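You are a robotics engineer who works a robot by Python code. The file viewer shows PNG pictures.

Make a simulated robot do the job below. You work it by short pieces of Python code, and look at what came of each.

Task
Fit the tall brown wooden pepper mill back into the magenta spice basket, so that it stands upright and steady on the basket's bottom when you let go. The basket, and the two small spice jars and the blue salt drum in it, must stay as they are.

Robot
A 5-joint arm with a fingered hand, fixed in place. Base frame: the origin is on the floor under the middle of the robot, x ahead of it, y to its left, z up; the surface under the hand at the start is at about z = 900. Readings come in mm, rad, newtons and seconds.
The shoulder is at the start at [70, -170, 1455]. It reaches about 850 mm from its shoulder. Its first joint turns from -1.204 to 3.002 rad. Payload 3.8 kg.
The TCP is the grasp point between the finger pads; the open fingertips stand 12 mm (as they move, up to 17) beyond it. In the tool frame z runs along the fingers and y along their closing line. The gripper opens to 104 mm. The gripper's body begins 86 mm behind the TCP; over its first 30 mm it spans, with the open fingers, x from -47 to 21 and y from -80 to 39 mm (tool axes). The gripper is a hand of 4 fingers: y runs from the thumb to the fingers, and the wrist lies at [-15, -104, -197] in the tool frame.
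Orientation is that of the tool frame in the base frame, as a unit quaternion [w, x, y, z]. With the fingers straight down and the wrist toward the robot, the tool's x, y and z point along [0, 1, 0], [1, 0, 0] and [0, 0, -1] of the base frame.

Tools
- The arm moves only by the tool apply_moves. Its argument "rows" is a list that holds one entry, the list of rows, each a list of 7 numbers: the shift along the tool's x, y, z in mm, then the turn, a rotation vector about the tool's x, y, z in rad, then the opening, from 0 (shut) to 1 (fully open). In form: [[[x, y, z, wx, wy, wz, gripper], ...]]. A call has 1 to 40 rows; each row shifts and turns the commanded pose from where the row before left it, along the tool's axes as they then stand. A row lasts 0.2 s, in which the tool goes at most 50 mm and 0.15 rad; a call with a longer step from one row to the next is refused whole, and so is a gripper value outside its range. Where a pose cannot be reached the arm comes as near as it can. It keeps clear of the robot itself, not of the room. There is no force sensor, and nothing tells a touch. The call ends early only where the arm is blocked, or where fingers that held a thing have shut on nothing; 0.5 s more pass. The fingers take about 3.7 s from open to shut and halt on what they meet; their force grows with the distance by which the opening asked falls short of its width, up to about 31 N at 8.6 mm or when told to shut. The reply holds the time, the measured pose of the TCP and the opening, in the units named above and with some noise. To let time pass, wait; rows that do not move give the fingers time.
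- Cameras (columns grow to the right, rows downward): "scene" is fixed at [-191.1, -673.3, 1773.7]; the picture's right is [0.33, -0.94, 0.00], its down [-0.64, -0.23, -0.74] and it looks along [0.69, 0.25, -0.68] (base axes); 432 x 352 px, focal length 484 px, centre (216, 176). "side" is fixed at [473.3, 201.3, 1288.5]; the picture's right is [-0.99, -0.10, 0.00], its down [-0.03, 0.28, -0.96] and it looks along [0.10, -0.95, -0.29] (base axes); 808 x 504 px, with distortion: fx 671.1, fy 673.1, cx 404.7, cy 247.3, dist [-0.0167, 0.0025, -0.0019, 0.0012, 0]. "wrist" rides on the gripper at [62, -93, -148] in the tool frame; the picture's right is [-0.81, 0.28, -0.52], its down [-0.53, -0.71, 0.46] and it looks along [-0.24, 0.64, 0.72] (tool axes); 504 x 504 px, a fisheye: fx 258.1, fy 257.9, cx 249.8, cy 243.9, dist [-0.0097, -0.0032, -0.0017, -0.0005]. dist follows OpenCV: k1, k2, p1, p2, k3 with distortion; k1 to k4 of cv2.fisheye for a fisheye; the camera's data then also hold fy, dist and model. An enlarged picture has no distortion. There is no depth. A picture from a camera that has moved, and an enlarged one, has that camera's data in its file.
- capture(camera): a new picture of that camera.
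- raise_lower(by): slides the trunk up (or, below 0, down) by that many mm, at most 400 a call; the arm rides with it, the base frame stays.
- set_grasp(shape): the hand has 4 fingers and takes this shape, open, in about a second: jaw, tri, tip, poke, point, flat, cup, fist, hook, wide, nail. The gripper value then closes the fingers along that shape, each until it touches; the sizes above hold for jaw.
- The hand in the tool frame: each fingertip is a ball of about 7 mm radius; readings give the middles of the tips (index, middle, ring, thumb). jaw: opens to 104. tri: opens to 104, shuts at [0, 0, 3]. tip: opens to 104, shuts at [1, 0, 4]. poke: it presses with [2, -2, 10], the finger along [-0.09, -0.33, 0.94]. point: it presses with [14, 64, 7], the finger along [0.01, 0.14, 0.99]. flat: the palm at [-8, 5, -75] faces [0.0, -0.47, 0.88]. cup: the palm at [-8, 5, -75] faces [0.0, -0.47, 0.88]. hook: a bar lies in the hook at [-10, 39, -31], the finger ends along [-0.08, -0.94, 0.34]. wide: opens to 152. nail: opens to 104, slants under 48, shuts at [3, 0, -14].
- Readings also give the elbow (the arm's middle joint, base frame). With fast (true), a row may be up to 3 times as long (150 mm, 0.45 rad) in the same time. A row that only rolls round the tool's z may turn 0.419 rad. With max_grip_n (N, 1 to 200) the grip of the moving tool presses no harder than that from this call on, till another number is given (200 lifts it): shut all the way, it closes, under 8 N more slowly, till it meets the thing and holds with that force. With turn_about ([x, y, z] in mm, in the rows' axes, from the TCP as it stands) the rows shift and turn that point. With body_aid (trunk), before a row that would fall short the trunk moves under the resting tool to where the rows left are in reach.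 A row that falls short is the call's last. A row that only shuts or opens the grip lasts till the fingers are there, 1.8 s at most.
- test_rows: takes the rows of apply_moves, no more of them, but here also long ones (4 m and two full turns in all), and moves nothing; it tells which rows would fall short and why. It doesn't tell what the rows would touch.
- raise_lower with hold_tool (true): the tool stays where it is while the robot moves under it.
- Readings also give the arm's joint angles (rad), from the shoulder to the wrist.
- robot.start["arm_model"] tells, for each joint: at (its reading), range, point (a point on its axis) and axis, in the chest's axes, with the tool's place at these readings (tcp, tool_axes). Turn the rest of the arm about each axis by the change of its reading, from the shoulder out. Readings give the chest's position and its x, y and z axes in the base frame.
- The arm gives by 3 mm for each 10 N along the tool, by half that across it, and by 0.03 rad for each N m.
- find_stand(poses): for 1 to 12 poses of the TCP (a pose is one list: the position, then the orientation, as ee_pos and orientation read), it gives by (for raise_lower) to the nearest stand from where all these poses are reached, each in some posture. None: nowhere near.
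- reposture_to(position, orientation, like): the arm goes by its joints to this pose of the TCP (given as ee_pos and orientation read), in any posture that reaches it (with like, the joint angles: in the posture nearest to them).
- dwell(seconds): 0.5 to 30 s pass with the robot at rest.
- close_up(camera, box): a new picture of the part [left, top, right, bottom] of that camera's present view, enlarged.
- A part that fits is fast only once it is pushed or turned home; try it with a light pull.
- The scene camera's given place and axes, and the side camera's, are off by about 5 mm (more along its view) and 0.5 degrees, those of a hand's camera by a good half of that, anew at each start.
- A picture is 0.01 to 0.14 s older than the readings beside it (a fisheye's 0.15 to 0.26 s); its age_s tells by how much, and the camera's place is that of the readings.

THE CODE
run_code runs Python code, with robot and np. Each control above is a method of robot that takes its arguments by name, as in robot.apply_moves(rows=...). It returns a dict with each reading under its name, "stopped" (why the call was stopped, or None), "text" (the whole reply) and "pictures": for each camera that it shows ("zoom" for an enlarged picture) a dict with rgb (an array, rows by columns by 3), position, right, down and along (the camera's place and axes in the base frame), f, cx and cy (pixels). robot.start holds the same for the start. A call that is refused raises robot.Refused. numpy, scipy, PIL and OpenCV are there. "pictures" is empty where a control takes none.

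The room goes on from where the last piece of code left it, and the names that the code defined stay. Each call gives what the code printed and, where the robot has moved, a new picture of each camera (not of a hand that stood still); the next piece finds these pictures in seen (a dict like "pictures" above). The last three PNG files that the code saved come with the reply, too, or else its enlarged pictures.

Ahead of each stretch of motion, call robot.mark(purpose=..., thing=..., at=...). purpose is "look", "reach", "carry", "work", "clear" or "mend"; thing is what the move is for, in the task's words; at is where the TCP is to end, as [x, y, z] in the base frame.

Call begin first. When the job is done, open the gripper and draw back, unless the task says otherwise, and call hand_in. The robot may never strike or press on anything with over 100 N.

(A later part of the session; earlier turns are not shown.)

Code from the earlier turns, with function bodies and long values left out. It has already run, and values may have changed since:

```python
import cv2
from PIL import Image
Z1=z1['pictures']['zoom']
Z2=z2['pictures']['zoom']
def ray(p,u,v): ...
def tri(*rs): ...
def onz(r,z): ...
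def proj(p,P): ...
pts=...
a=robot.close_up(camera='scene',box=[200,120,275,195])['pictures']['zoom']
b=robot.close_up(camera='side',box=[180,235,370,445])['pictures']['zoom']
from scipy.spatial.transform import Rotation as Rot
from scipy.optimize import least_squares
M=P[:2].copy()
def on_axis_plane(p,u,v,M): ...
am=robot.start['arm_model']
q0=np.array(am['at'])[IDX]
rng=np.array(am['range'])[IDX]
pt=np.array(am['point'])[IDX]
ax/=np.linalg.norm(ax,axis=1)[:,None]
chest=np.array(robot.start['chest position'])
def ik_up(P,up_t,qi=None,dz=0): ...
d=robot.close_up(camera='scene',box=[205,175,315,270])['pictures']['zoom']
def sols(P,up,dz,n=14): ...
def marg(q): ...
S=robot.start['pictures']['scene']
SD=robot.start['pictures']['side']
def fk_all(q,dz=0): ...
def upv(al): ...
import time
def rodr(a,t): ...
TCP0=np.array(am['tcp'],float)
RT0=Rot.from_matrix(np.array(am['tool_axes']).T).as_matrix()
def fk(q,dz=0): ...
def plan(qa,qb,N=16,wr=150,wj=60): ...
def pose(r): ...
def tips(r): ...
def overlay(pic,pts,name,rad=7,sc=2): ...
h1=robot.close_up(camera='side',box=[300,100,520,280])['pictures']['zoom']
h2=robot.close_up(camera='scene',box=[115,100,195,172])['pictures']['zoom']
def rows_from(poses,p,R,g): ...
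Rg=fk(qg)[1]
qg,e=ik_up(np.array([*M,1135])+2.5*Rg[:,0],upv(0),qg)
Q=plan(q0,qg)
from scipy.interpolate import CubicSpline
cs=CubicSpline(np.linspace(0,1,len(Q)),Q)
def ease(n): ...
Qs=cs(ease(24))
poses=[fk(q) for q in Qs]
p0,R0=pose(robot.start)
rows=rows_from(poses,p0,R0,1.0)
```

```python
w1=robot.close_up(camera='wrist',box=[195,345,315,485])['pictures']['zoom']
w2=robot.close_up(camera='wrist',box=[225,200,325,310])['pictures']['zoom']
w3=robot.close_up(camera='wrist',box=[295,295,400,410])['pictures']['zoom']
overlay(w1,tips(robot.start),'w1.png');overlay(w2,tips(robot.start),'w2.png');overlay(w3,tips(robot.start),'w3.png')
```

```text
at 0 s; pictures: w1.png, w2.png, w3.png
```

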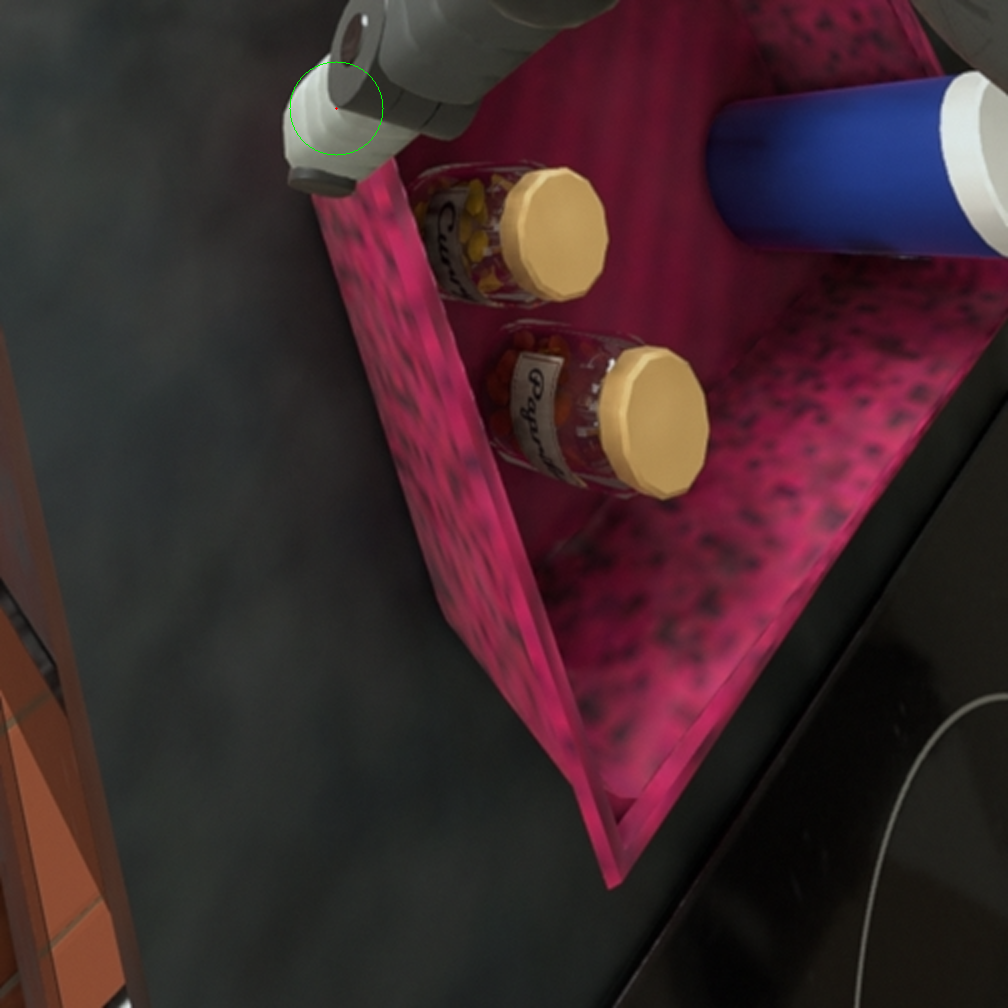

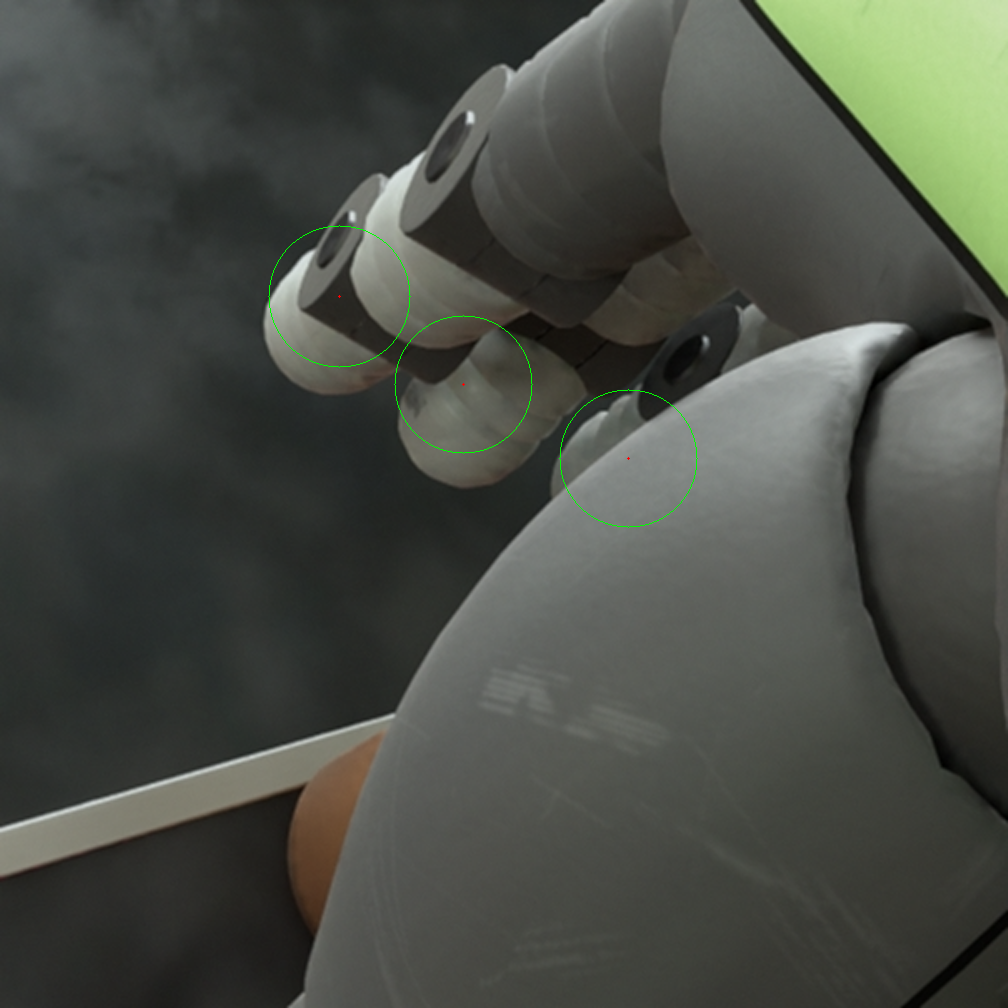

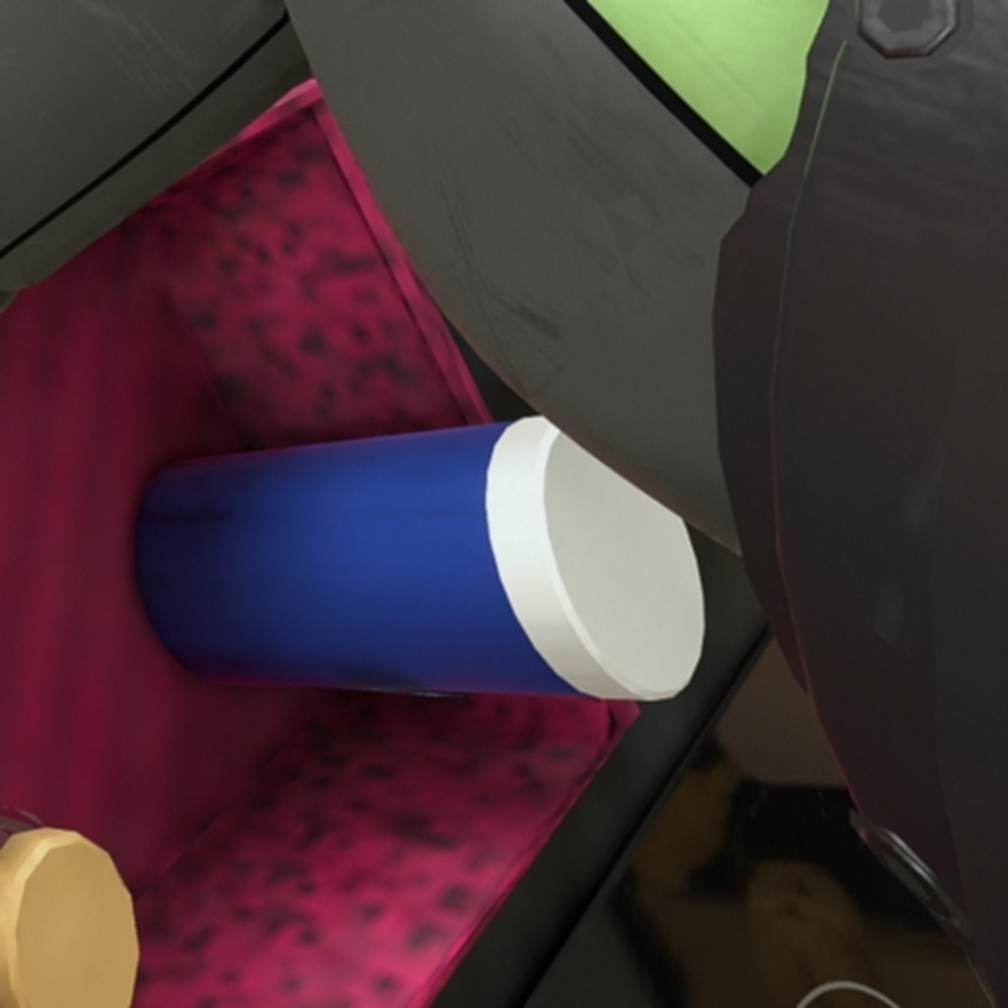

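```python
def h(u,v): return (u/2-.5,v/2-.5)
tp=tips(robot.start)
# obs: (camera, picture, point name or fixed xyz, pixel, sigma in mm, hand rotation)
obs=[]
def add(cam,pic,what,uv,s=1.0,Rh=None): obs.append((cam,pic,what,np.array(uv,float),s,np.eye(3) if Rh is None else Rh))
for k,(u1,u2) in pts.items():
    if k=='knob': continue
    s=1.5 if k.startswith('c_') else .8
    add('scene',Z1,k,u1,s)
    if k!='c_farright': add('side',Z2,k,u2,s)
add('scene',a,'knob',(221,41),.6);add('side',b,'knob',(378,36),.6)
for i,uv in enumerate([(508,270),(584,288),(652,288),(308,603)]): add('scene',h2,tp[i],h(*uv),1.2)
add('side',h1,tp[0],h(392,860),1.2);add('side',h1,tp[3],h(1256,872),1.2)
add('wrist',w1,tp[3],h(336,130),1,R0);add('wrist',w2,tp[0],h(335,322),1,R0);add('wrist',w2,tp[1],h(468,417),1,R0)
add('wrist',w1,'jarA',h(565,234),.8,R0);add('wrist',w1,'jarB',h(666,423),.8,R0);add('wrist',w1,'c_nearright',h(614,886),1.5,R0)
add('wrist',w3,'salt',h(622,558),1,R0);add('wrist',w3,'c_farleft',h(316,80),1.5,R0);add('wrist',w3,'c_farright',h(638,710),1.5,R0)
CI={'scene':0,'side':1,'wrist':2}
def corr(pic,x,Rh=np.eye(3)):
    Rr=Rot.from_rotvec(Rh@x[3:]).as_matrix();o=dict(pic)
    o['position']=pic['position']+Rh@x[:3]
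    for k in('right','down','along'): o[k]=Rr@pic[k]
    return o
names=list(pts);init={k:tri(ray(Z1,*v[0]),ray(Z2,*v[1]))[0] for k,v in pts.items()}
def ba():
    def f(x):
        cam=x[:18].reshape(3,6);Pn=dict(zip(names,x[18:].reshape(-1,3)));r=[]
        for c,pic,w,uv,s,Rh in obs:
            pc=corr(pic,cam[CI[c]],Rh);P=Pn[w] if isinstance(w,str) else w
            r+=list((proj(pc,P)[0]-uv)*((P-pc['position'])@pc['along'])/pc['f']/s)
        sg=np.array([[6]*3+[.009]*3]*2+[[3]*3+[.005]*3])
        r+=list((cam/sg).ravel())
        zc=np.array([Pn[k][2] for k in names if k.startswith('c_')]);r+=list(zc-zc.mean());r.append(Pn['jarA'][2]-Pn['jarB'][2])
        return np.array(r)
    s=least_squares(f,np.r_[np.zeros(18),np.concatenate([init[k] for k in names])],x_scale='jac')
    return s.x[:18].reshape(3,6),dict(zip(names,s.x[18:].reshape(-1,3))),s
cam,PN,s=ba();print(cam.round(4),np.sqrt(np.mean(s.fun**2)))
for k,v in PN.items():print(k,v.round(1))
M=PN['knob'][:2];bc=corr(b,cam[1])
for nm,l,r in [('top',(333,60),(426,57)),('shoulder',(323,86),(438,82)),('neck',(331,177),(438,173)),('base',(337,447),(463,436))]:
    L=on_axis_plane(bc,*l,M);R=on_axis_plane(bc,*r,M);print(nm,((L+R)/2).round(1),np.linalg.norm((L-R)[:2]).round(1))
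for z in (890,895,900,905): print(z,np.linalg.norm(onz(ray(bc,400,483),z)[:2]-M))
```

```text
[[ 2.0555e+00 -3.9026e+00 -1.3072e+00  1.1000e-03  2.0000e-04 -1.2700e-02]
 [ 1.5161e+00 -6.1441e+00 -2.1130e-01 -5.3000e-03  6.0000e-04 -3.6000e-03]
 [ 1.4463e+00  1.8898e+00 -8.0540e-01 -2.0000e-03 -2.2000e-03 -3.3000e-03]] 0.4472959558313612
knob [ 678.6 -436.7 1095.1]
salt [ 565.2 -600.5 1045. ]
jarA [ 491.6 -448.6  986.2]
jarB [ 455.9 -498.4  985.9]
c_nearleft [ 497.9 -365.4  986.5]
c_farleft [ 689.6 -555.4  986.3]
c_nearright [ 364.7 -498.2  986.8]
c_farright [ 557.6 -687.6  986.4]
top [ 678.4 -436.8 1085.1] 38.3
shoulder [ 678.5 -436.7 1073.8] 47.6
neck [ 679.2 -436.5 1032.7] 45.0
base [ 679.4 -436.4  903.6] 56.0
890 12.584661240638248
895 20.684544870847
900 28.829094924314134
905 36.98881792467451
at 0 s; pictures: none, as the robot has not moved
```

```python
qg,e=ik_up(np.array([*M,1135]),upv(0),qg);Rg=fk(qg)[1]
G=np.r_[M,0]+2.0*Rg[:,0]
qg,e=ik_up(G+[0,0,1135],upv(0),qg)
Q=plan(q0,qg);cs=CubicSpline(np.linspace(0,1,len(Q)),Q)
Qs=list(cs(ease(24)))
for z in (1128,1120,1113): Qs.append(ik_up(G+[0,0,z],upv(0),qg)[0])
poses=[fk(q) for q in Qs]
rows=rows_from(poses,p0,R0,np.r_[np.ones(15),np.linspace(1,.8,12)])
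t=robot.test_rows(rows=[rows])['text'];print(t)
assert 'every row is in reach' in t
robot.mark(purpose='reach',thing='tall brown wooden pepper mill',at=[float(G[0]),float(G[1]),1062.])
r=robot.set_grasp(shape='tri')
r=robot.apply_moves(rows=[rows]);print(r['text'],r['stopped']);print(Qs[-1].round(3),poses[-1])
cmd=poses[-1]
```

```text
every row is in reach
fingertips at the last pose, as now bent (base frame): [[729.0, -467.0, 1110.0], [719.0, -481.0, 1109.0], [708.0, -494.0, 1113.0], [635.0, -397.0, 1111.0]]
time_s: 6.8
ee_pos: [680.4, -434.4, 1112.7]
orientation: [0.0, 0.907, 0.422, 0.001]
opening: 83.3
shape: tri
fingertips: [[9.1, 47.7, 4.2], [-9.0, 48.5, 4.4], [-25.3, -7.2, -55.3], [-0.1, -49.1, 3.2]]
joint angles: [0.826, 0.412, 0.0, 0.97, 0.0, -1.246, 0.473]
elbow: [318.2, -304.0, 1267.0]
joints allow a turn about the tool's z of: [0.0, 0.0]
trunk travel left (down, up): [-908.0, 32.0]
chest position: [0.8, -1.0, 1454.2]
chest axes: [[1.0, 0.0, -0.0001], [0.0, 1.0, 0.0002], [0.0001, -0.0002, 1.0]] None
[ 0.822  0.412  0.978 -1.252  0.471] (array([ 679.88260511, -435.18644935, 1113.        ]), array([[ 6.41252205e-01,  7.67330183e-01,  2.43981645e-15],
       [ 7.67330183e-01, -6.41252205e-01, -1.40800499e-15],
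       [ 2.74697863e-16,  2.59362685e-15, -1.00000000e+00]]))
at 7 s; pictures: scene, wrist, side
```

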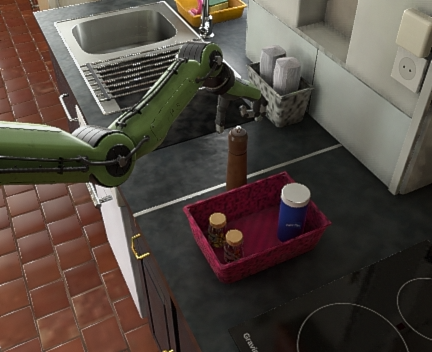

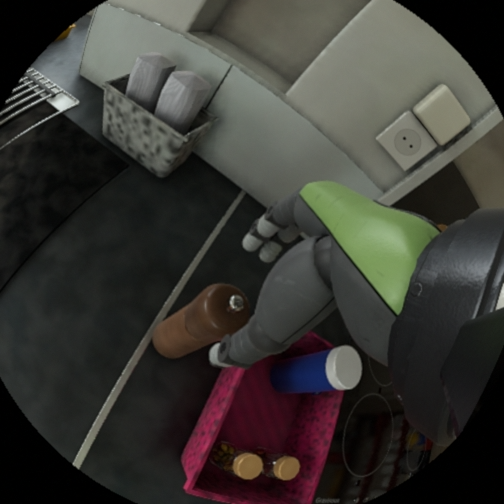

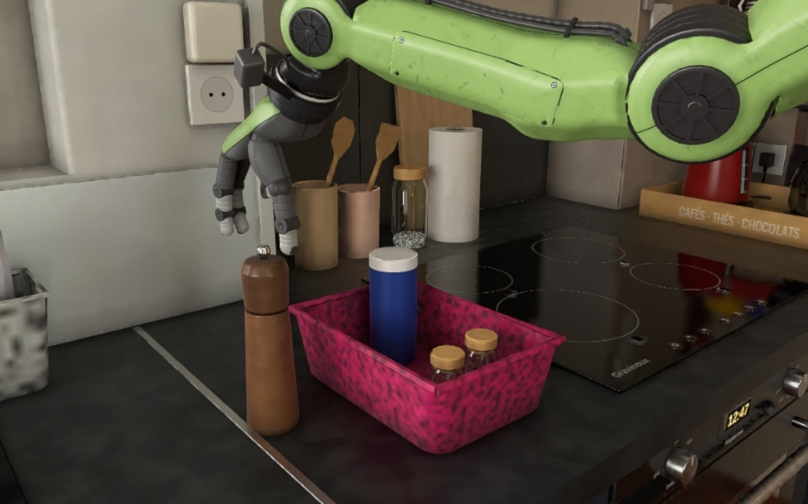

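```python
r1=r;p1,R1=pose(r1);tp1=tips(r1)
k1=robot.close_up(camera='side',box=[180,140,340,320])['pictures']['zoom']
k2=robot.close_up(camera='scene',box=[200,85,275,160])['pictures']['zoom']
k3=robot.close_up(camera='wrist',box=[170,215,330,375])['pictures']['zoom']
PP=np.vstack([tp1,PN['knob']])
overlay(corr(k1,cam[1]),PP,'k1.png');overlay(corr(k2,cam[0]),PP,'k2.png');overlay(corr(k3,cam[2],R1),PP,'k3.png')
```

```text
at 7 s; pictures: k1.png, k2.png, k3.png
```

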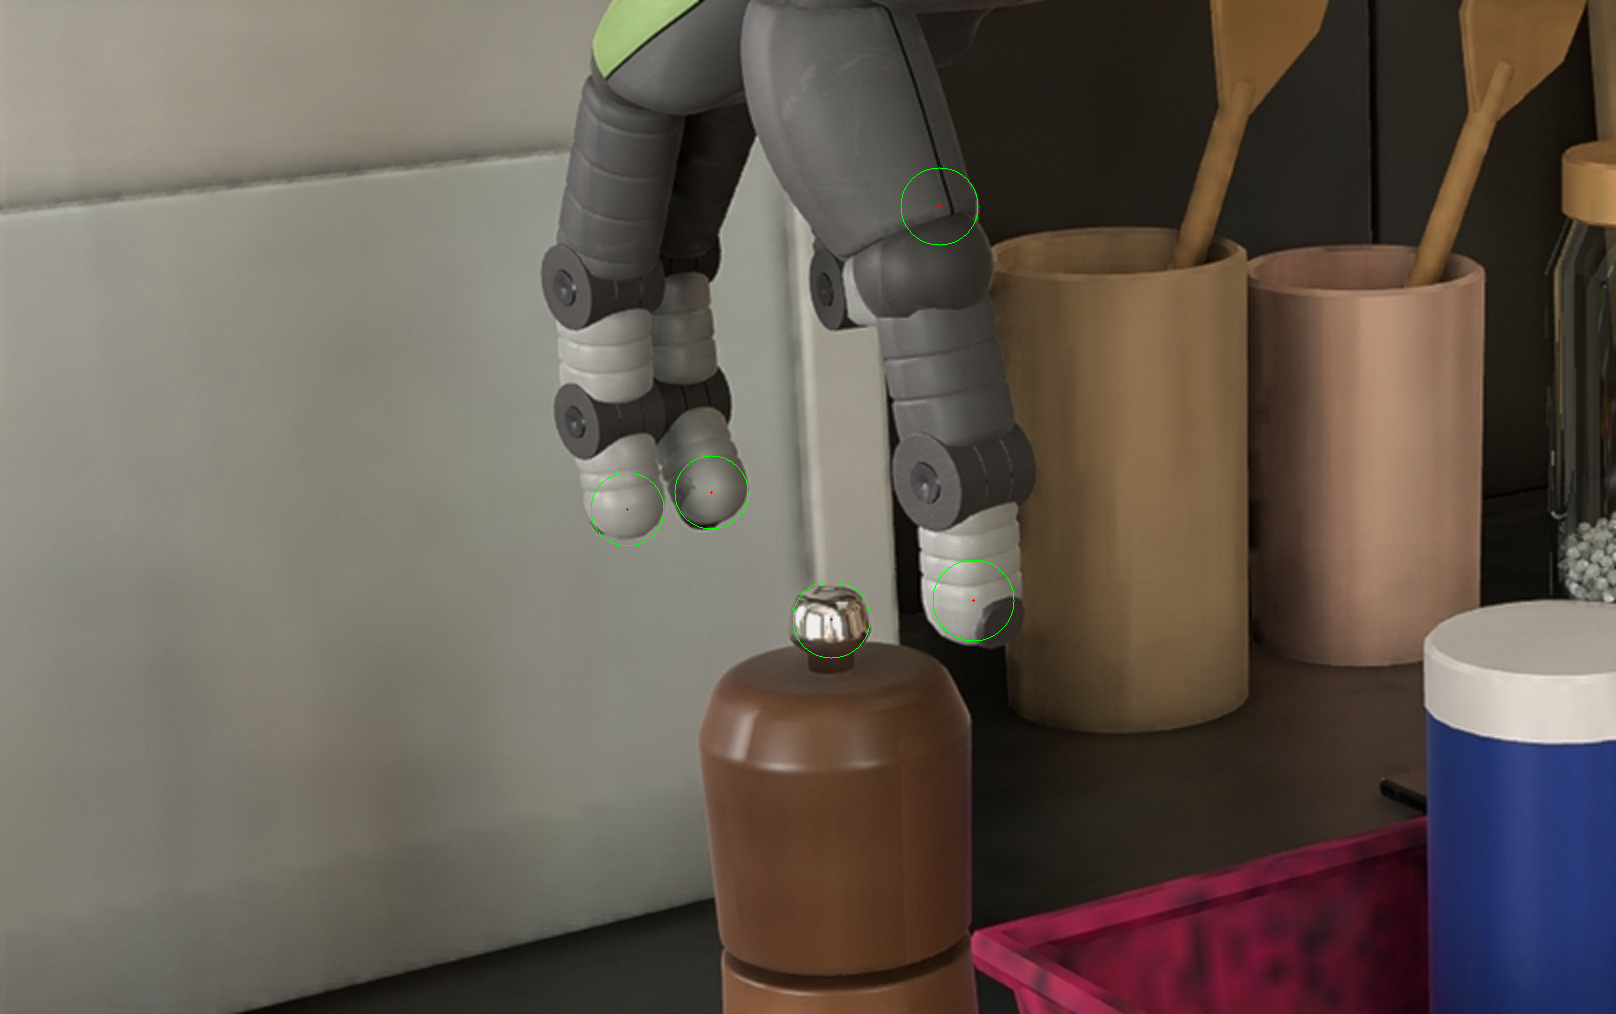

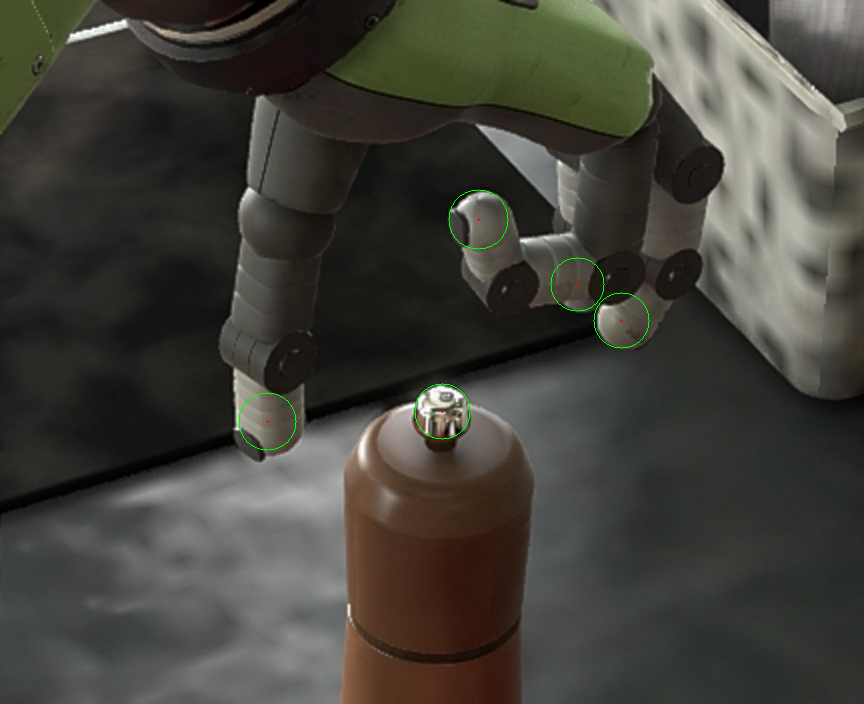

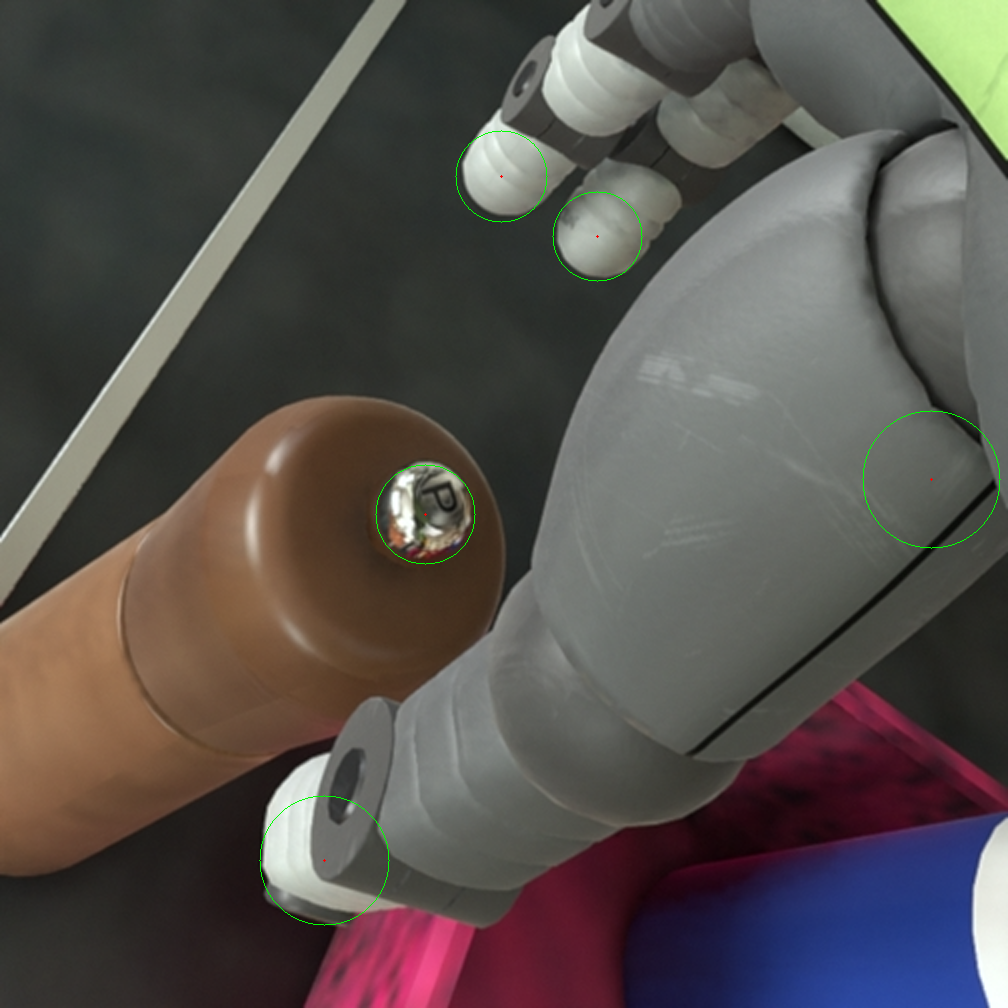

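```python
def vposes(Ps,qi,up=None):
    out=[]
    for P in Ps:
        qi,e=ik_up(np.array(P,float),upv(0) if up is None else up,qi);assert e<.1,(P,e)
        out.append(fk(qi))
    return out,qi
qc=Qs[-1]
Gx=M-np.array([.3,.5])
Ps=[[*(cmd[0][:2]+(Gx-cmd[0][:2])*min(1,2*s_)),1113+(1063-1113)*s_] for s_ in ease(6)]
poses,qc=vposes(Ps,qc)
rows=rows_from(poses,*cmd,np.linspace(.77,.6,6))
rows+=[[0,0,0,0,0,0,.6],[0,0,0,0,0,0,0],[0,0,0,0,0,0,0]]
robot.mark(purpose='reach',thing='tall brown wooden pepper mill',at=[float(Gx[0]),float(Gx[1]),1063.])
r=robot.apply_moves(rows=[rows],max_grip_n=20);print(r['text'],r['stopped']);cmd=poses[-1]
rg=r
k1=robot.close_up(camera='side',box=[180,200,370,445])['pictures']['zoom']
k2=robot.close_up(camera='scene',box=[200,110,280,195])['pictures']['zoom']
k3=robot.close_up(camera='wrist',box=[150,215,330,385])['pictures']['zoom']
```

```text
time_s: 10.3
ee_pos: [679.4, -438.6, 1064.6]
orientation: [-0.001, 0.903, 0.43, -0.001]
opening: 37.4
shape: tri
fingertips: [[8.9, 26.3, 4.5], [-7.8, 25.0, 4.2], [-25.3, -7.0, -60.9], [0.2, -28.3, 3.4]]
joint angles: [0.799, 0.4, 0.0, 0.846, 0.0, -1.096, 0.473]
elbow: [314.9, -299.7, 1257.7]
joints allow a turn about the tool's z of: [0.0, 0.0]
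trunk travel left (down, up): [-908.0, 32.0]
chest position: [0.7, -1.0, 1454.2]
chest axes: [[1.0, 0.0, 0.0], [0.0, 1.0, 0.0002], [0.0, -0.0002, 1.0]] None
at 10 s; pictures: scene, wrist, side, 023_zoom.png, 024_zoom.png, 025_zoom.png
```

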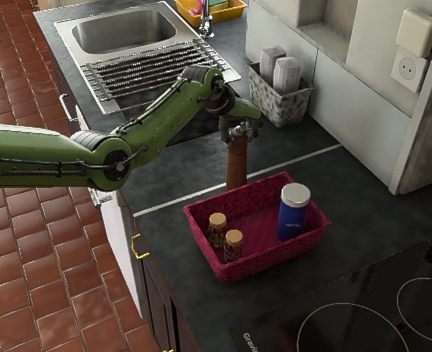

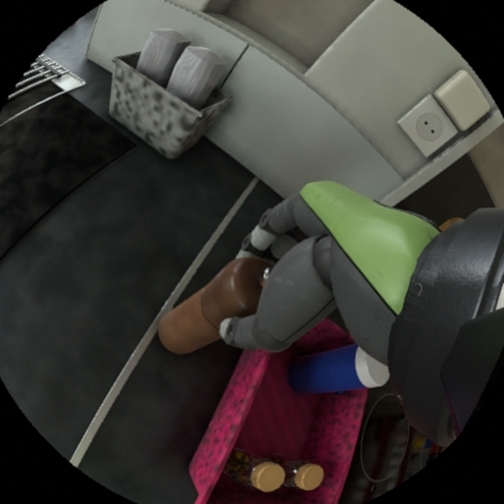

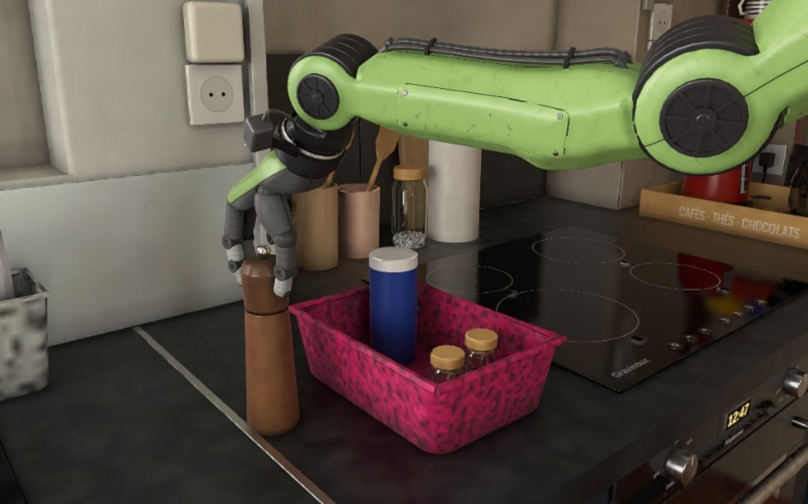

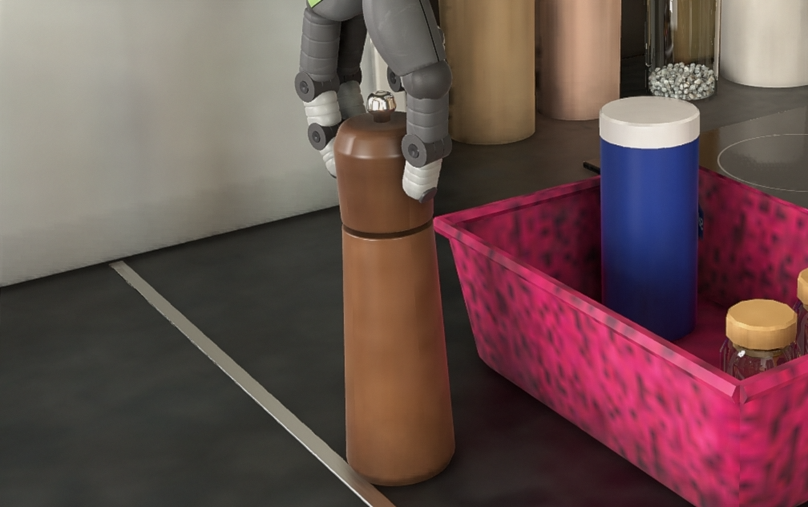

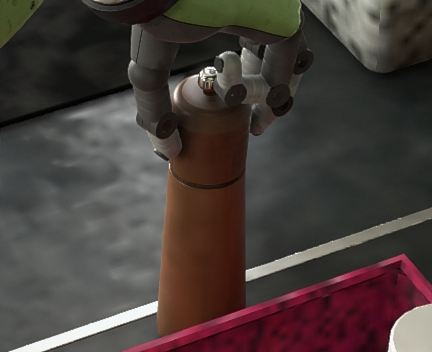

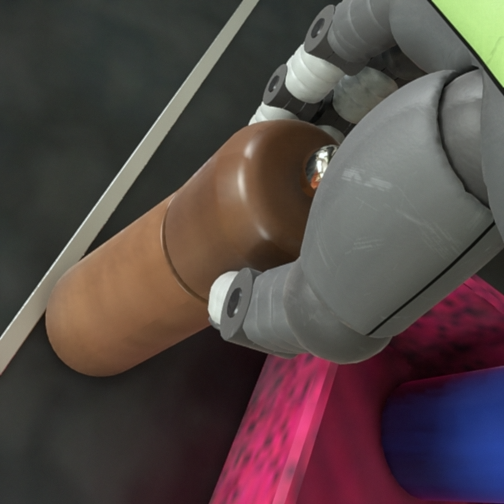

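```python
cn=np.array([PN[k] for k in names if k.startswith('c_')]);C=cn.mean(0)[:2]
U=np.array([.712,-.702]);V=np.array([.702,.712]);T=C+16*V
print(T,[ (k,np.linalg.norm(PN[k][:2]-T).round(1)) for k in('salt','jarA','jarB')])
way=[(0,1067),(0,1076),(0,1090),(0,1108),(0,1128),(.01,1147),(.05,1163),(.13,1174),(.25,1179),(.39,1180),(.53,1180),(.67,1180),(.79,1179),(.89,1176),(.96,1171),(.99,1164),(1,1157),(1,1153)]
Ps=[[*(Gx+(T-Gx)*s_),z] for s_,z in way]
poses,qn=vposes(Ps,qc);print(qn.round(2))
rows=rows_from(poses,*cmd,0.)
t=robot.test_rows(rows=[rows])['text'];print(t)
assert 'every row is in reach' in t
robot.mark(purpose='carry',thing='tall brown wooden pepper mill',at=[float(T[0]),float(T[1]),1067.])
r=robot.apply_moves(rows=[rows]);print(r['text'],r['stopped']);cmd=poses[-1];qc=qn
r2=r;p2,R2=pose(r2)
def boxof(pic,P,m):
    uv=proj(pic,P);return [int(uv[:,0].min()-m),int(uv[:,1].min()-m),int(uv[:,0].max()+m),int(uv[:,1].max()+m)]
ends=np.array([p2+[0,0,40],p2-[0,0,170]])
m1=robot.close_up(camera='side',box=boxof(corr(SD,cam[1]),ends,20))['pictures']['zoom']
m2=robot.close_up(camera='scene',box=boxof(corr(S,cam[0]),ends,18))['pictures']['zoom']
m3=robot.close_up(camera='wrist',box=[150,215,330,385])['pictures']['zoom']
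```

```text
[ 538.67126833 -515.25258244] [('salt', np.float64(89.2)), ('jarA', np.float64(81.5)), ('jarB', np.float64(84.5))]
[ 0.56  0.66  1.46 -1.77  1.04]
every row is in reach
fingertips at the last pose, as now bent (base frame): [[554.0, -538.0, 1149.0], [536.0, -541.0, 1149.0], [513.0, -514.0, 1215.0], [533.0, -488.0, 1150.0]]
time_s: 14.9
ee_pos: [537.6, -514.5, 1154.7]
orientation: [0.001, 0.993, 0.119, -0.001]
opening: 36.6
shape: tri
fingertips: [[8.9, 26.3, 4.5], [-7.8, 25.0, 4.2], [-24.7, -5.1, -64.9], [0.2, -28.3, 3.4]]
joint angles: [0.56, 0.663, 0.0, 1.459, 0.0, -1.768, 1.042]
elbow: [237.8, -377.4, 1244.4]
joints allow a turn about the tool's z of: [0.0, 0.0]
trunk travel left (down, up): [-908.0, 32.0]
chest position: [1.0, -1.4, 1454.2]
chest axes: [[1.0, 0.0, -0.0003], [0.0, 1.0, 0.0005], [0.0003, -0.0005, 1.0]] None
at 15 s; pictures: scene, wrist, side, 029_zoom.png, 030_zoom.png, 031_zoom.png
```

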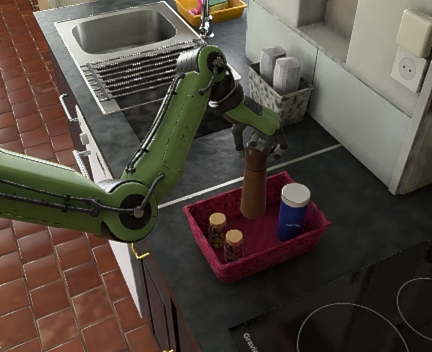

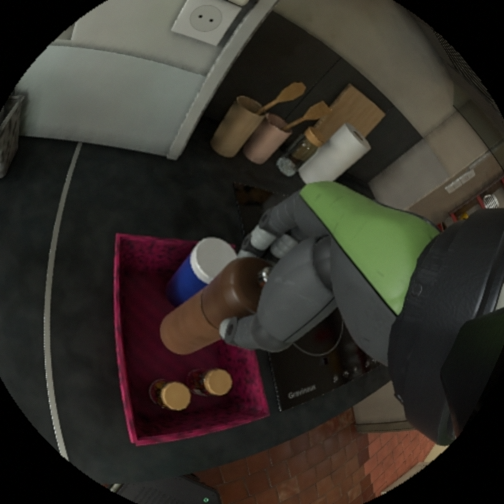

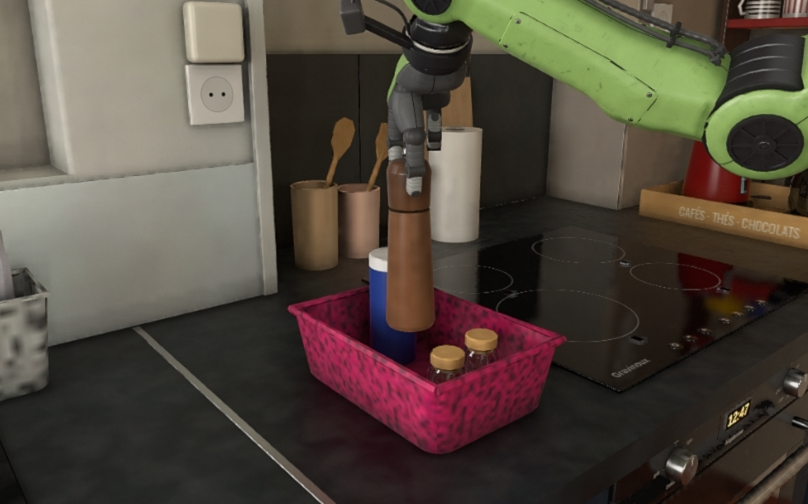

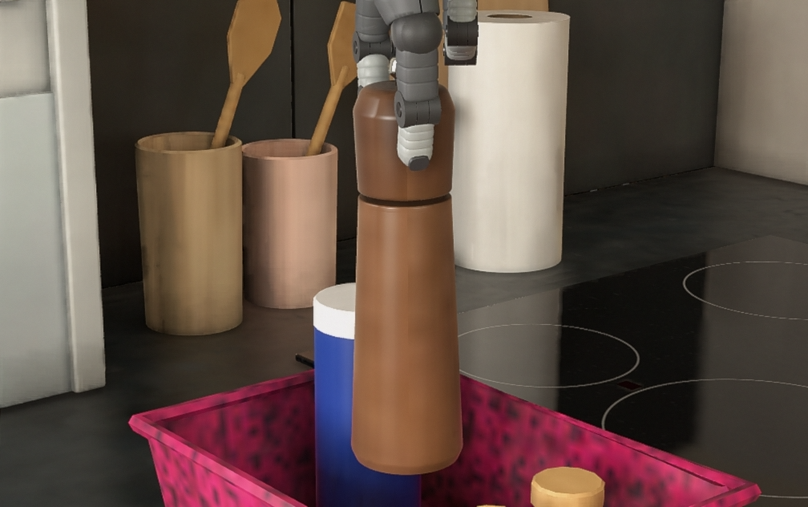

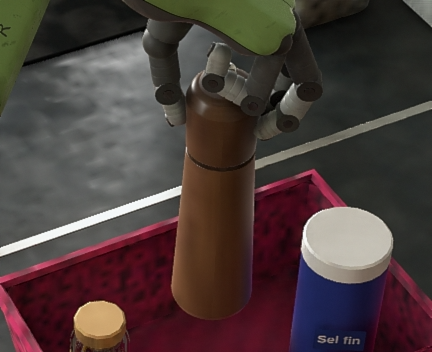

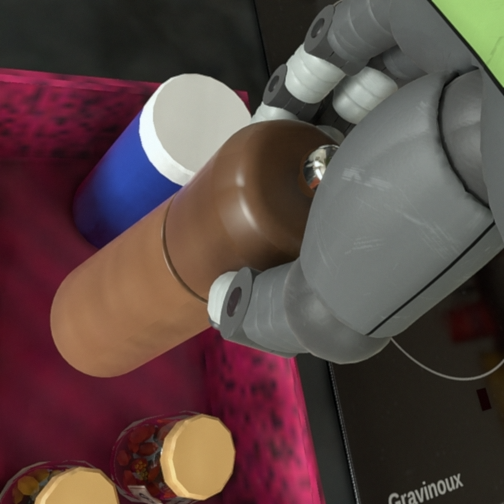

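```python
m1c=corr(m1,cam[1]);m2c=corr(m2,cam[0]);m3c=corr(m3,cam[2],R2)
for pic,L_ in ((m1c,[((354,115),(455,114)),((357,202),(452,201)),((351,448),(463,447))]),(m2c,[((186,152),(254,155)),((172,290),(251,293))])):
    for l,rr in L_:
        L=on_axis_plane(pic,*l,p2[:2]);R=on_axis_plane(pic,*rr,p2[:2]);print(((L+R)/2).round(1),np.linalg.norm((L-R)[:2]).round(1))
Z2c=corr(Z2,cam[1]);SA=PN['salt'][:2]
L=on_axis_plane(Z2c,344,240,SA);R=on_axis_plane(Z2c,438,240,SA);print('salt',(L+R)/2,np.linalg.norm(L-R))
dc=corr(d,cam[0]);w3c=corr(w3,cam[2],R0)
for z in (900,902,904,906,908):
    print(z,[round(float(np.linalg.norm(onz(ray(pc,*uv),z)[:2]-SA)),1) for pc,uv in [(Z2c,(414,293)),(bc,(718,313)),(w3c,h(135,545)),(dc,(298,248)),(m3c,(73,210))]])
def circ(c,r_,n=60):
    t=np.linspace(0,2*np.pi,n);return np.array(c)+np.c_[r_*np.cos(t),r_*np.sin(t),0*t]
def draw(pic,curves,name,sc=2):
    im=cv2.resize(pic['rgb'],None,fx=sc,fy=sc,interpolation=cv2.INTER_CUBIC).copy()
    for cv_ in curves: cv2.polylines(im,[((proj(pic,cv_)+.5)*sc).astype(np.int32)],False,(0,255,0),1)
    Image.fromarray(im).save(name)
cv=[circ([*p2[:2],p2[2]-164.6],28),circ([*p2[:2],904],28),circ([*SA,904],28.5)]
m4=robot.close_up(camera='scene',box=[205,165,315,270])['pictures']['zoom']
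draw(m1c,cv,'m1.png');draw(corr(m4,cam[0]),cv,'m2.png');draw(m3c,cv,'m3.png')
```

```text
[ 538.2 -514.4 1162.3] 47.7
[ 538.1 -514.5 1120.2] 45.6
[ 536.4 -514.6  993. ] 56.4
[ 537.7 -515.1 1118.8] 43.7
[ 538.  -516.1  989.9] 55.2
salt [ 565.93069599 -600.36974739  929.85938836] 60.21187603531711
900 [20.6, 21.1, 23.5, 23.5, 29.6]
902 [23.7, 24.2, 25.2, 24.9, 30.1]
904 [27.0, 27.6, 27.0, 26.3, 30.6]
906 [30.6, 31.2, 28.8, 27.8, 31.0]
908 [34.2, 34.8, 30.6, 29.3, 31.5]
at 15 s; pictures: m1.png, m2.png, m3.png
```

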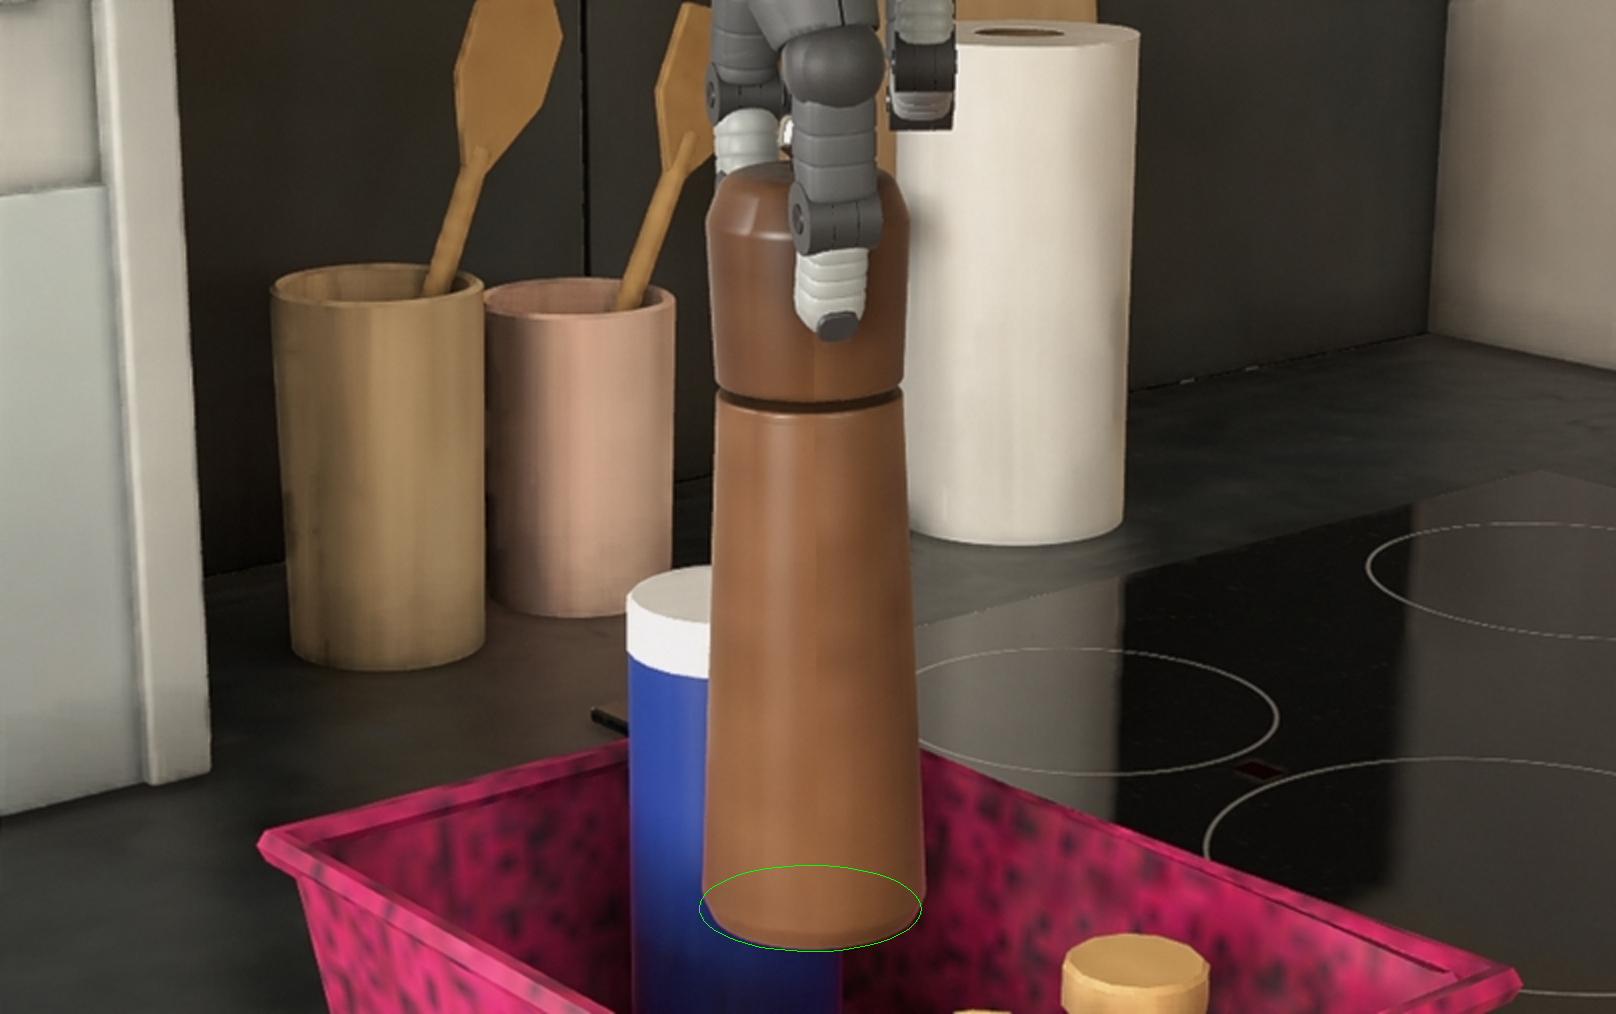

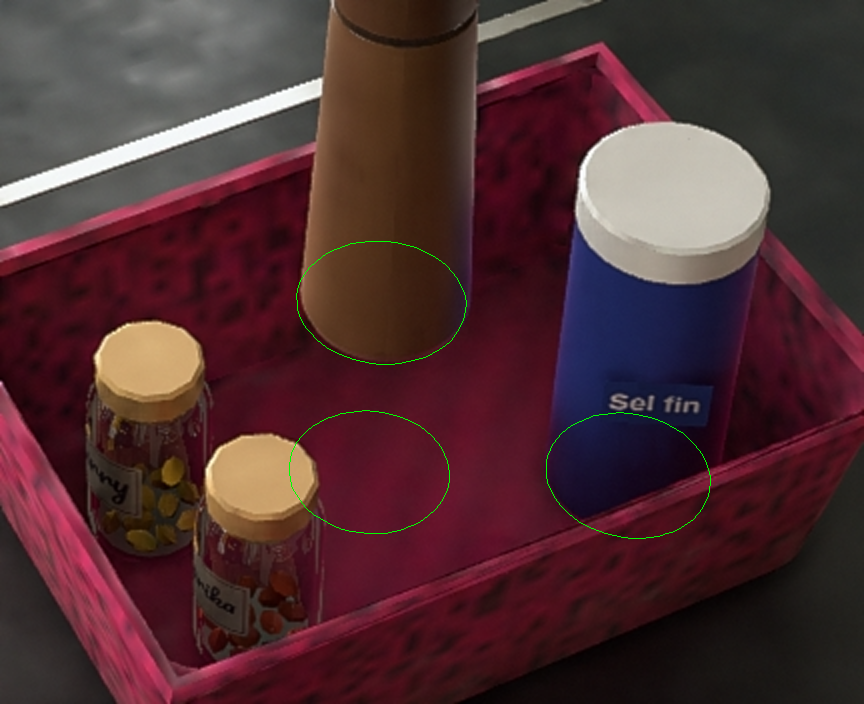

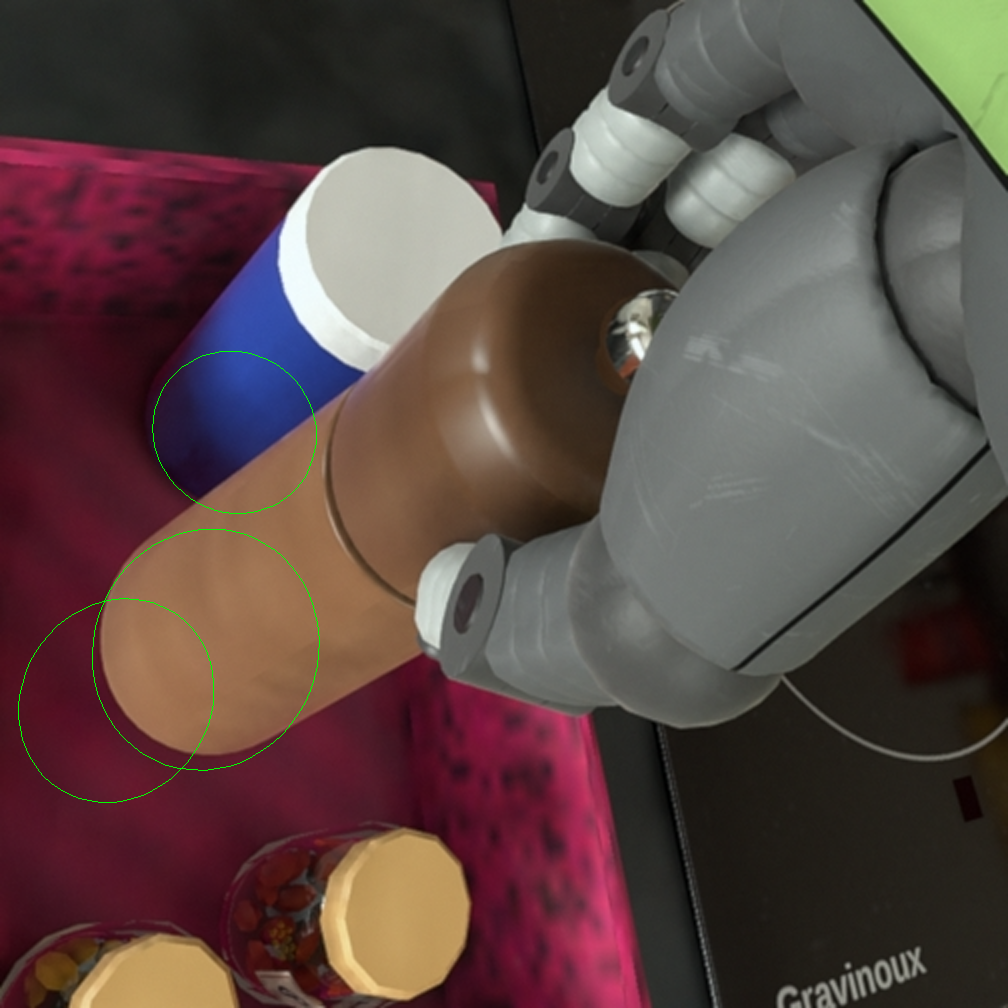

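```python
Ps=[[*T,z] for z in (1147,1136,1122,1107,1094,1083,1076,1071,1068,1066,1065.5)]
poses,qn=vposes(Ps,qc)
rows=rows_from(poses,*cmd,0.)
robot.mark(purpose='carry',thing='tall brown wooden pepper mill',at=[float(T[0]),float(T[1]),1066.])
r=robot.apply_moves(rows=[rows]);print(r['text'],r['stopped']);cmd=poses[-1];qc=qn
r3=r;p3,R3=pose(r3)
n1=robot.close_up(camera='side',box=[290,200,570,460])['pictures']['zoom']
n2=robot.close_up(camera='scene',box=[205,150,315,270])['pictures']['zoom']
n3=robot.close_up(camera='wrist',box=[150,215,330,385])['pictures']['zoom']
cv=[circ([*p3[:2],905],27),circ([*p3[:2],1037],22.5)]
draw(corr(n1,cam[1]),cv,'n1.png');draw(corr(n2,cam[0]),cv,'n2.png');draw(corr(n3,cam[2],R3),cv,'n3.png')
```

```text
time_s: 17.3
ee_pos: [539.7, -514.2, 1068.4]
orientation: [-0.001, 0.987, 0.159, 0.001]
opening: 36.5
shape: tri
fingertips: [[8.9, 26.3, 4.5], [-10.4, 25.1, 4.4], [-24.9, -4.6, -65.4], [0.9, -27.9, 2.6]]
joint angles: [0.447, 0.618, 0.0, 1.339, 0.0, -1.513, 1.054]
elbow: [217.7, -365.9, 1217.5]
joints allow a turn about the tool's z of: [0.0, 0.0]
trunk travel left (down, up): [-908.0, 32.0]
chest position: [-1.4, -0.6, 1455.3]
chest axes: [[1.0, -0.0001, 0.0006], [0.0001, 1.0, -0.0001], [-0.0006, 0.0001, 1.0]] None
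at 17 s; pictures: scene, wrist, side, n1.png, n2.png, n3.png
```

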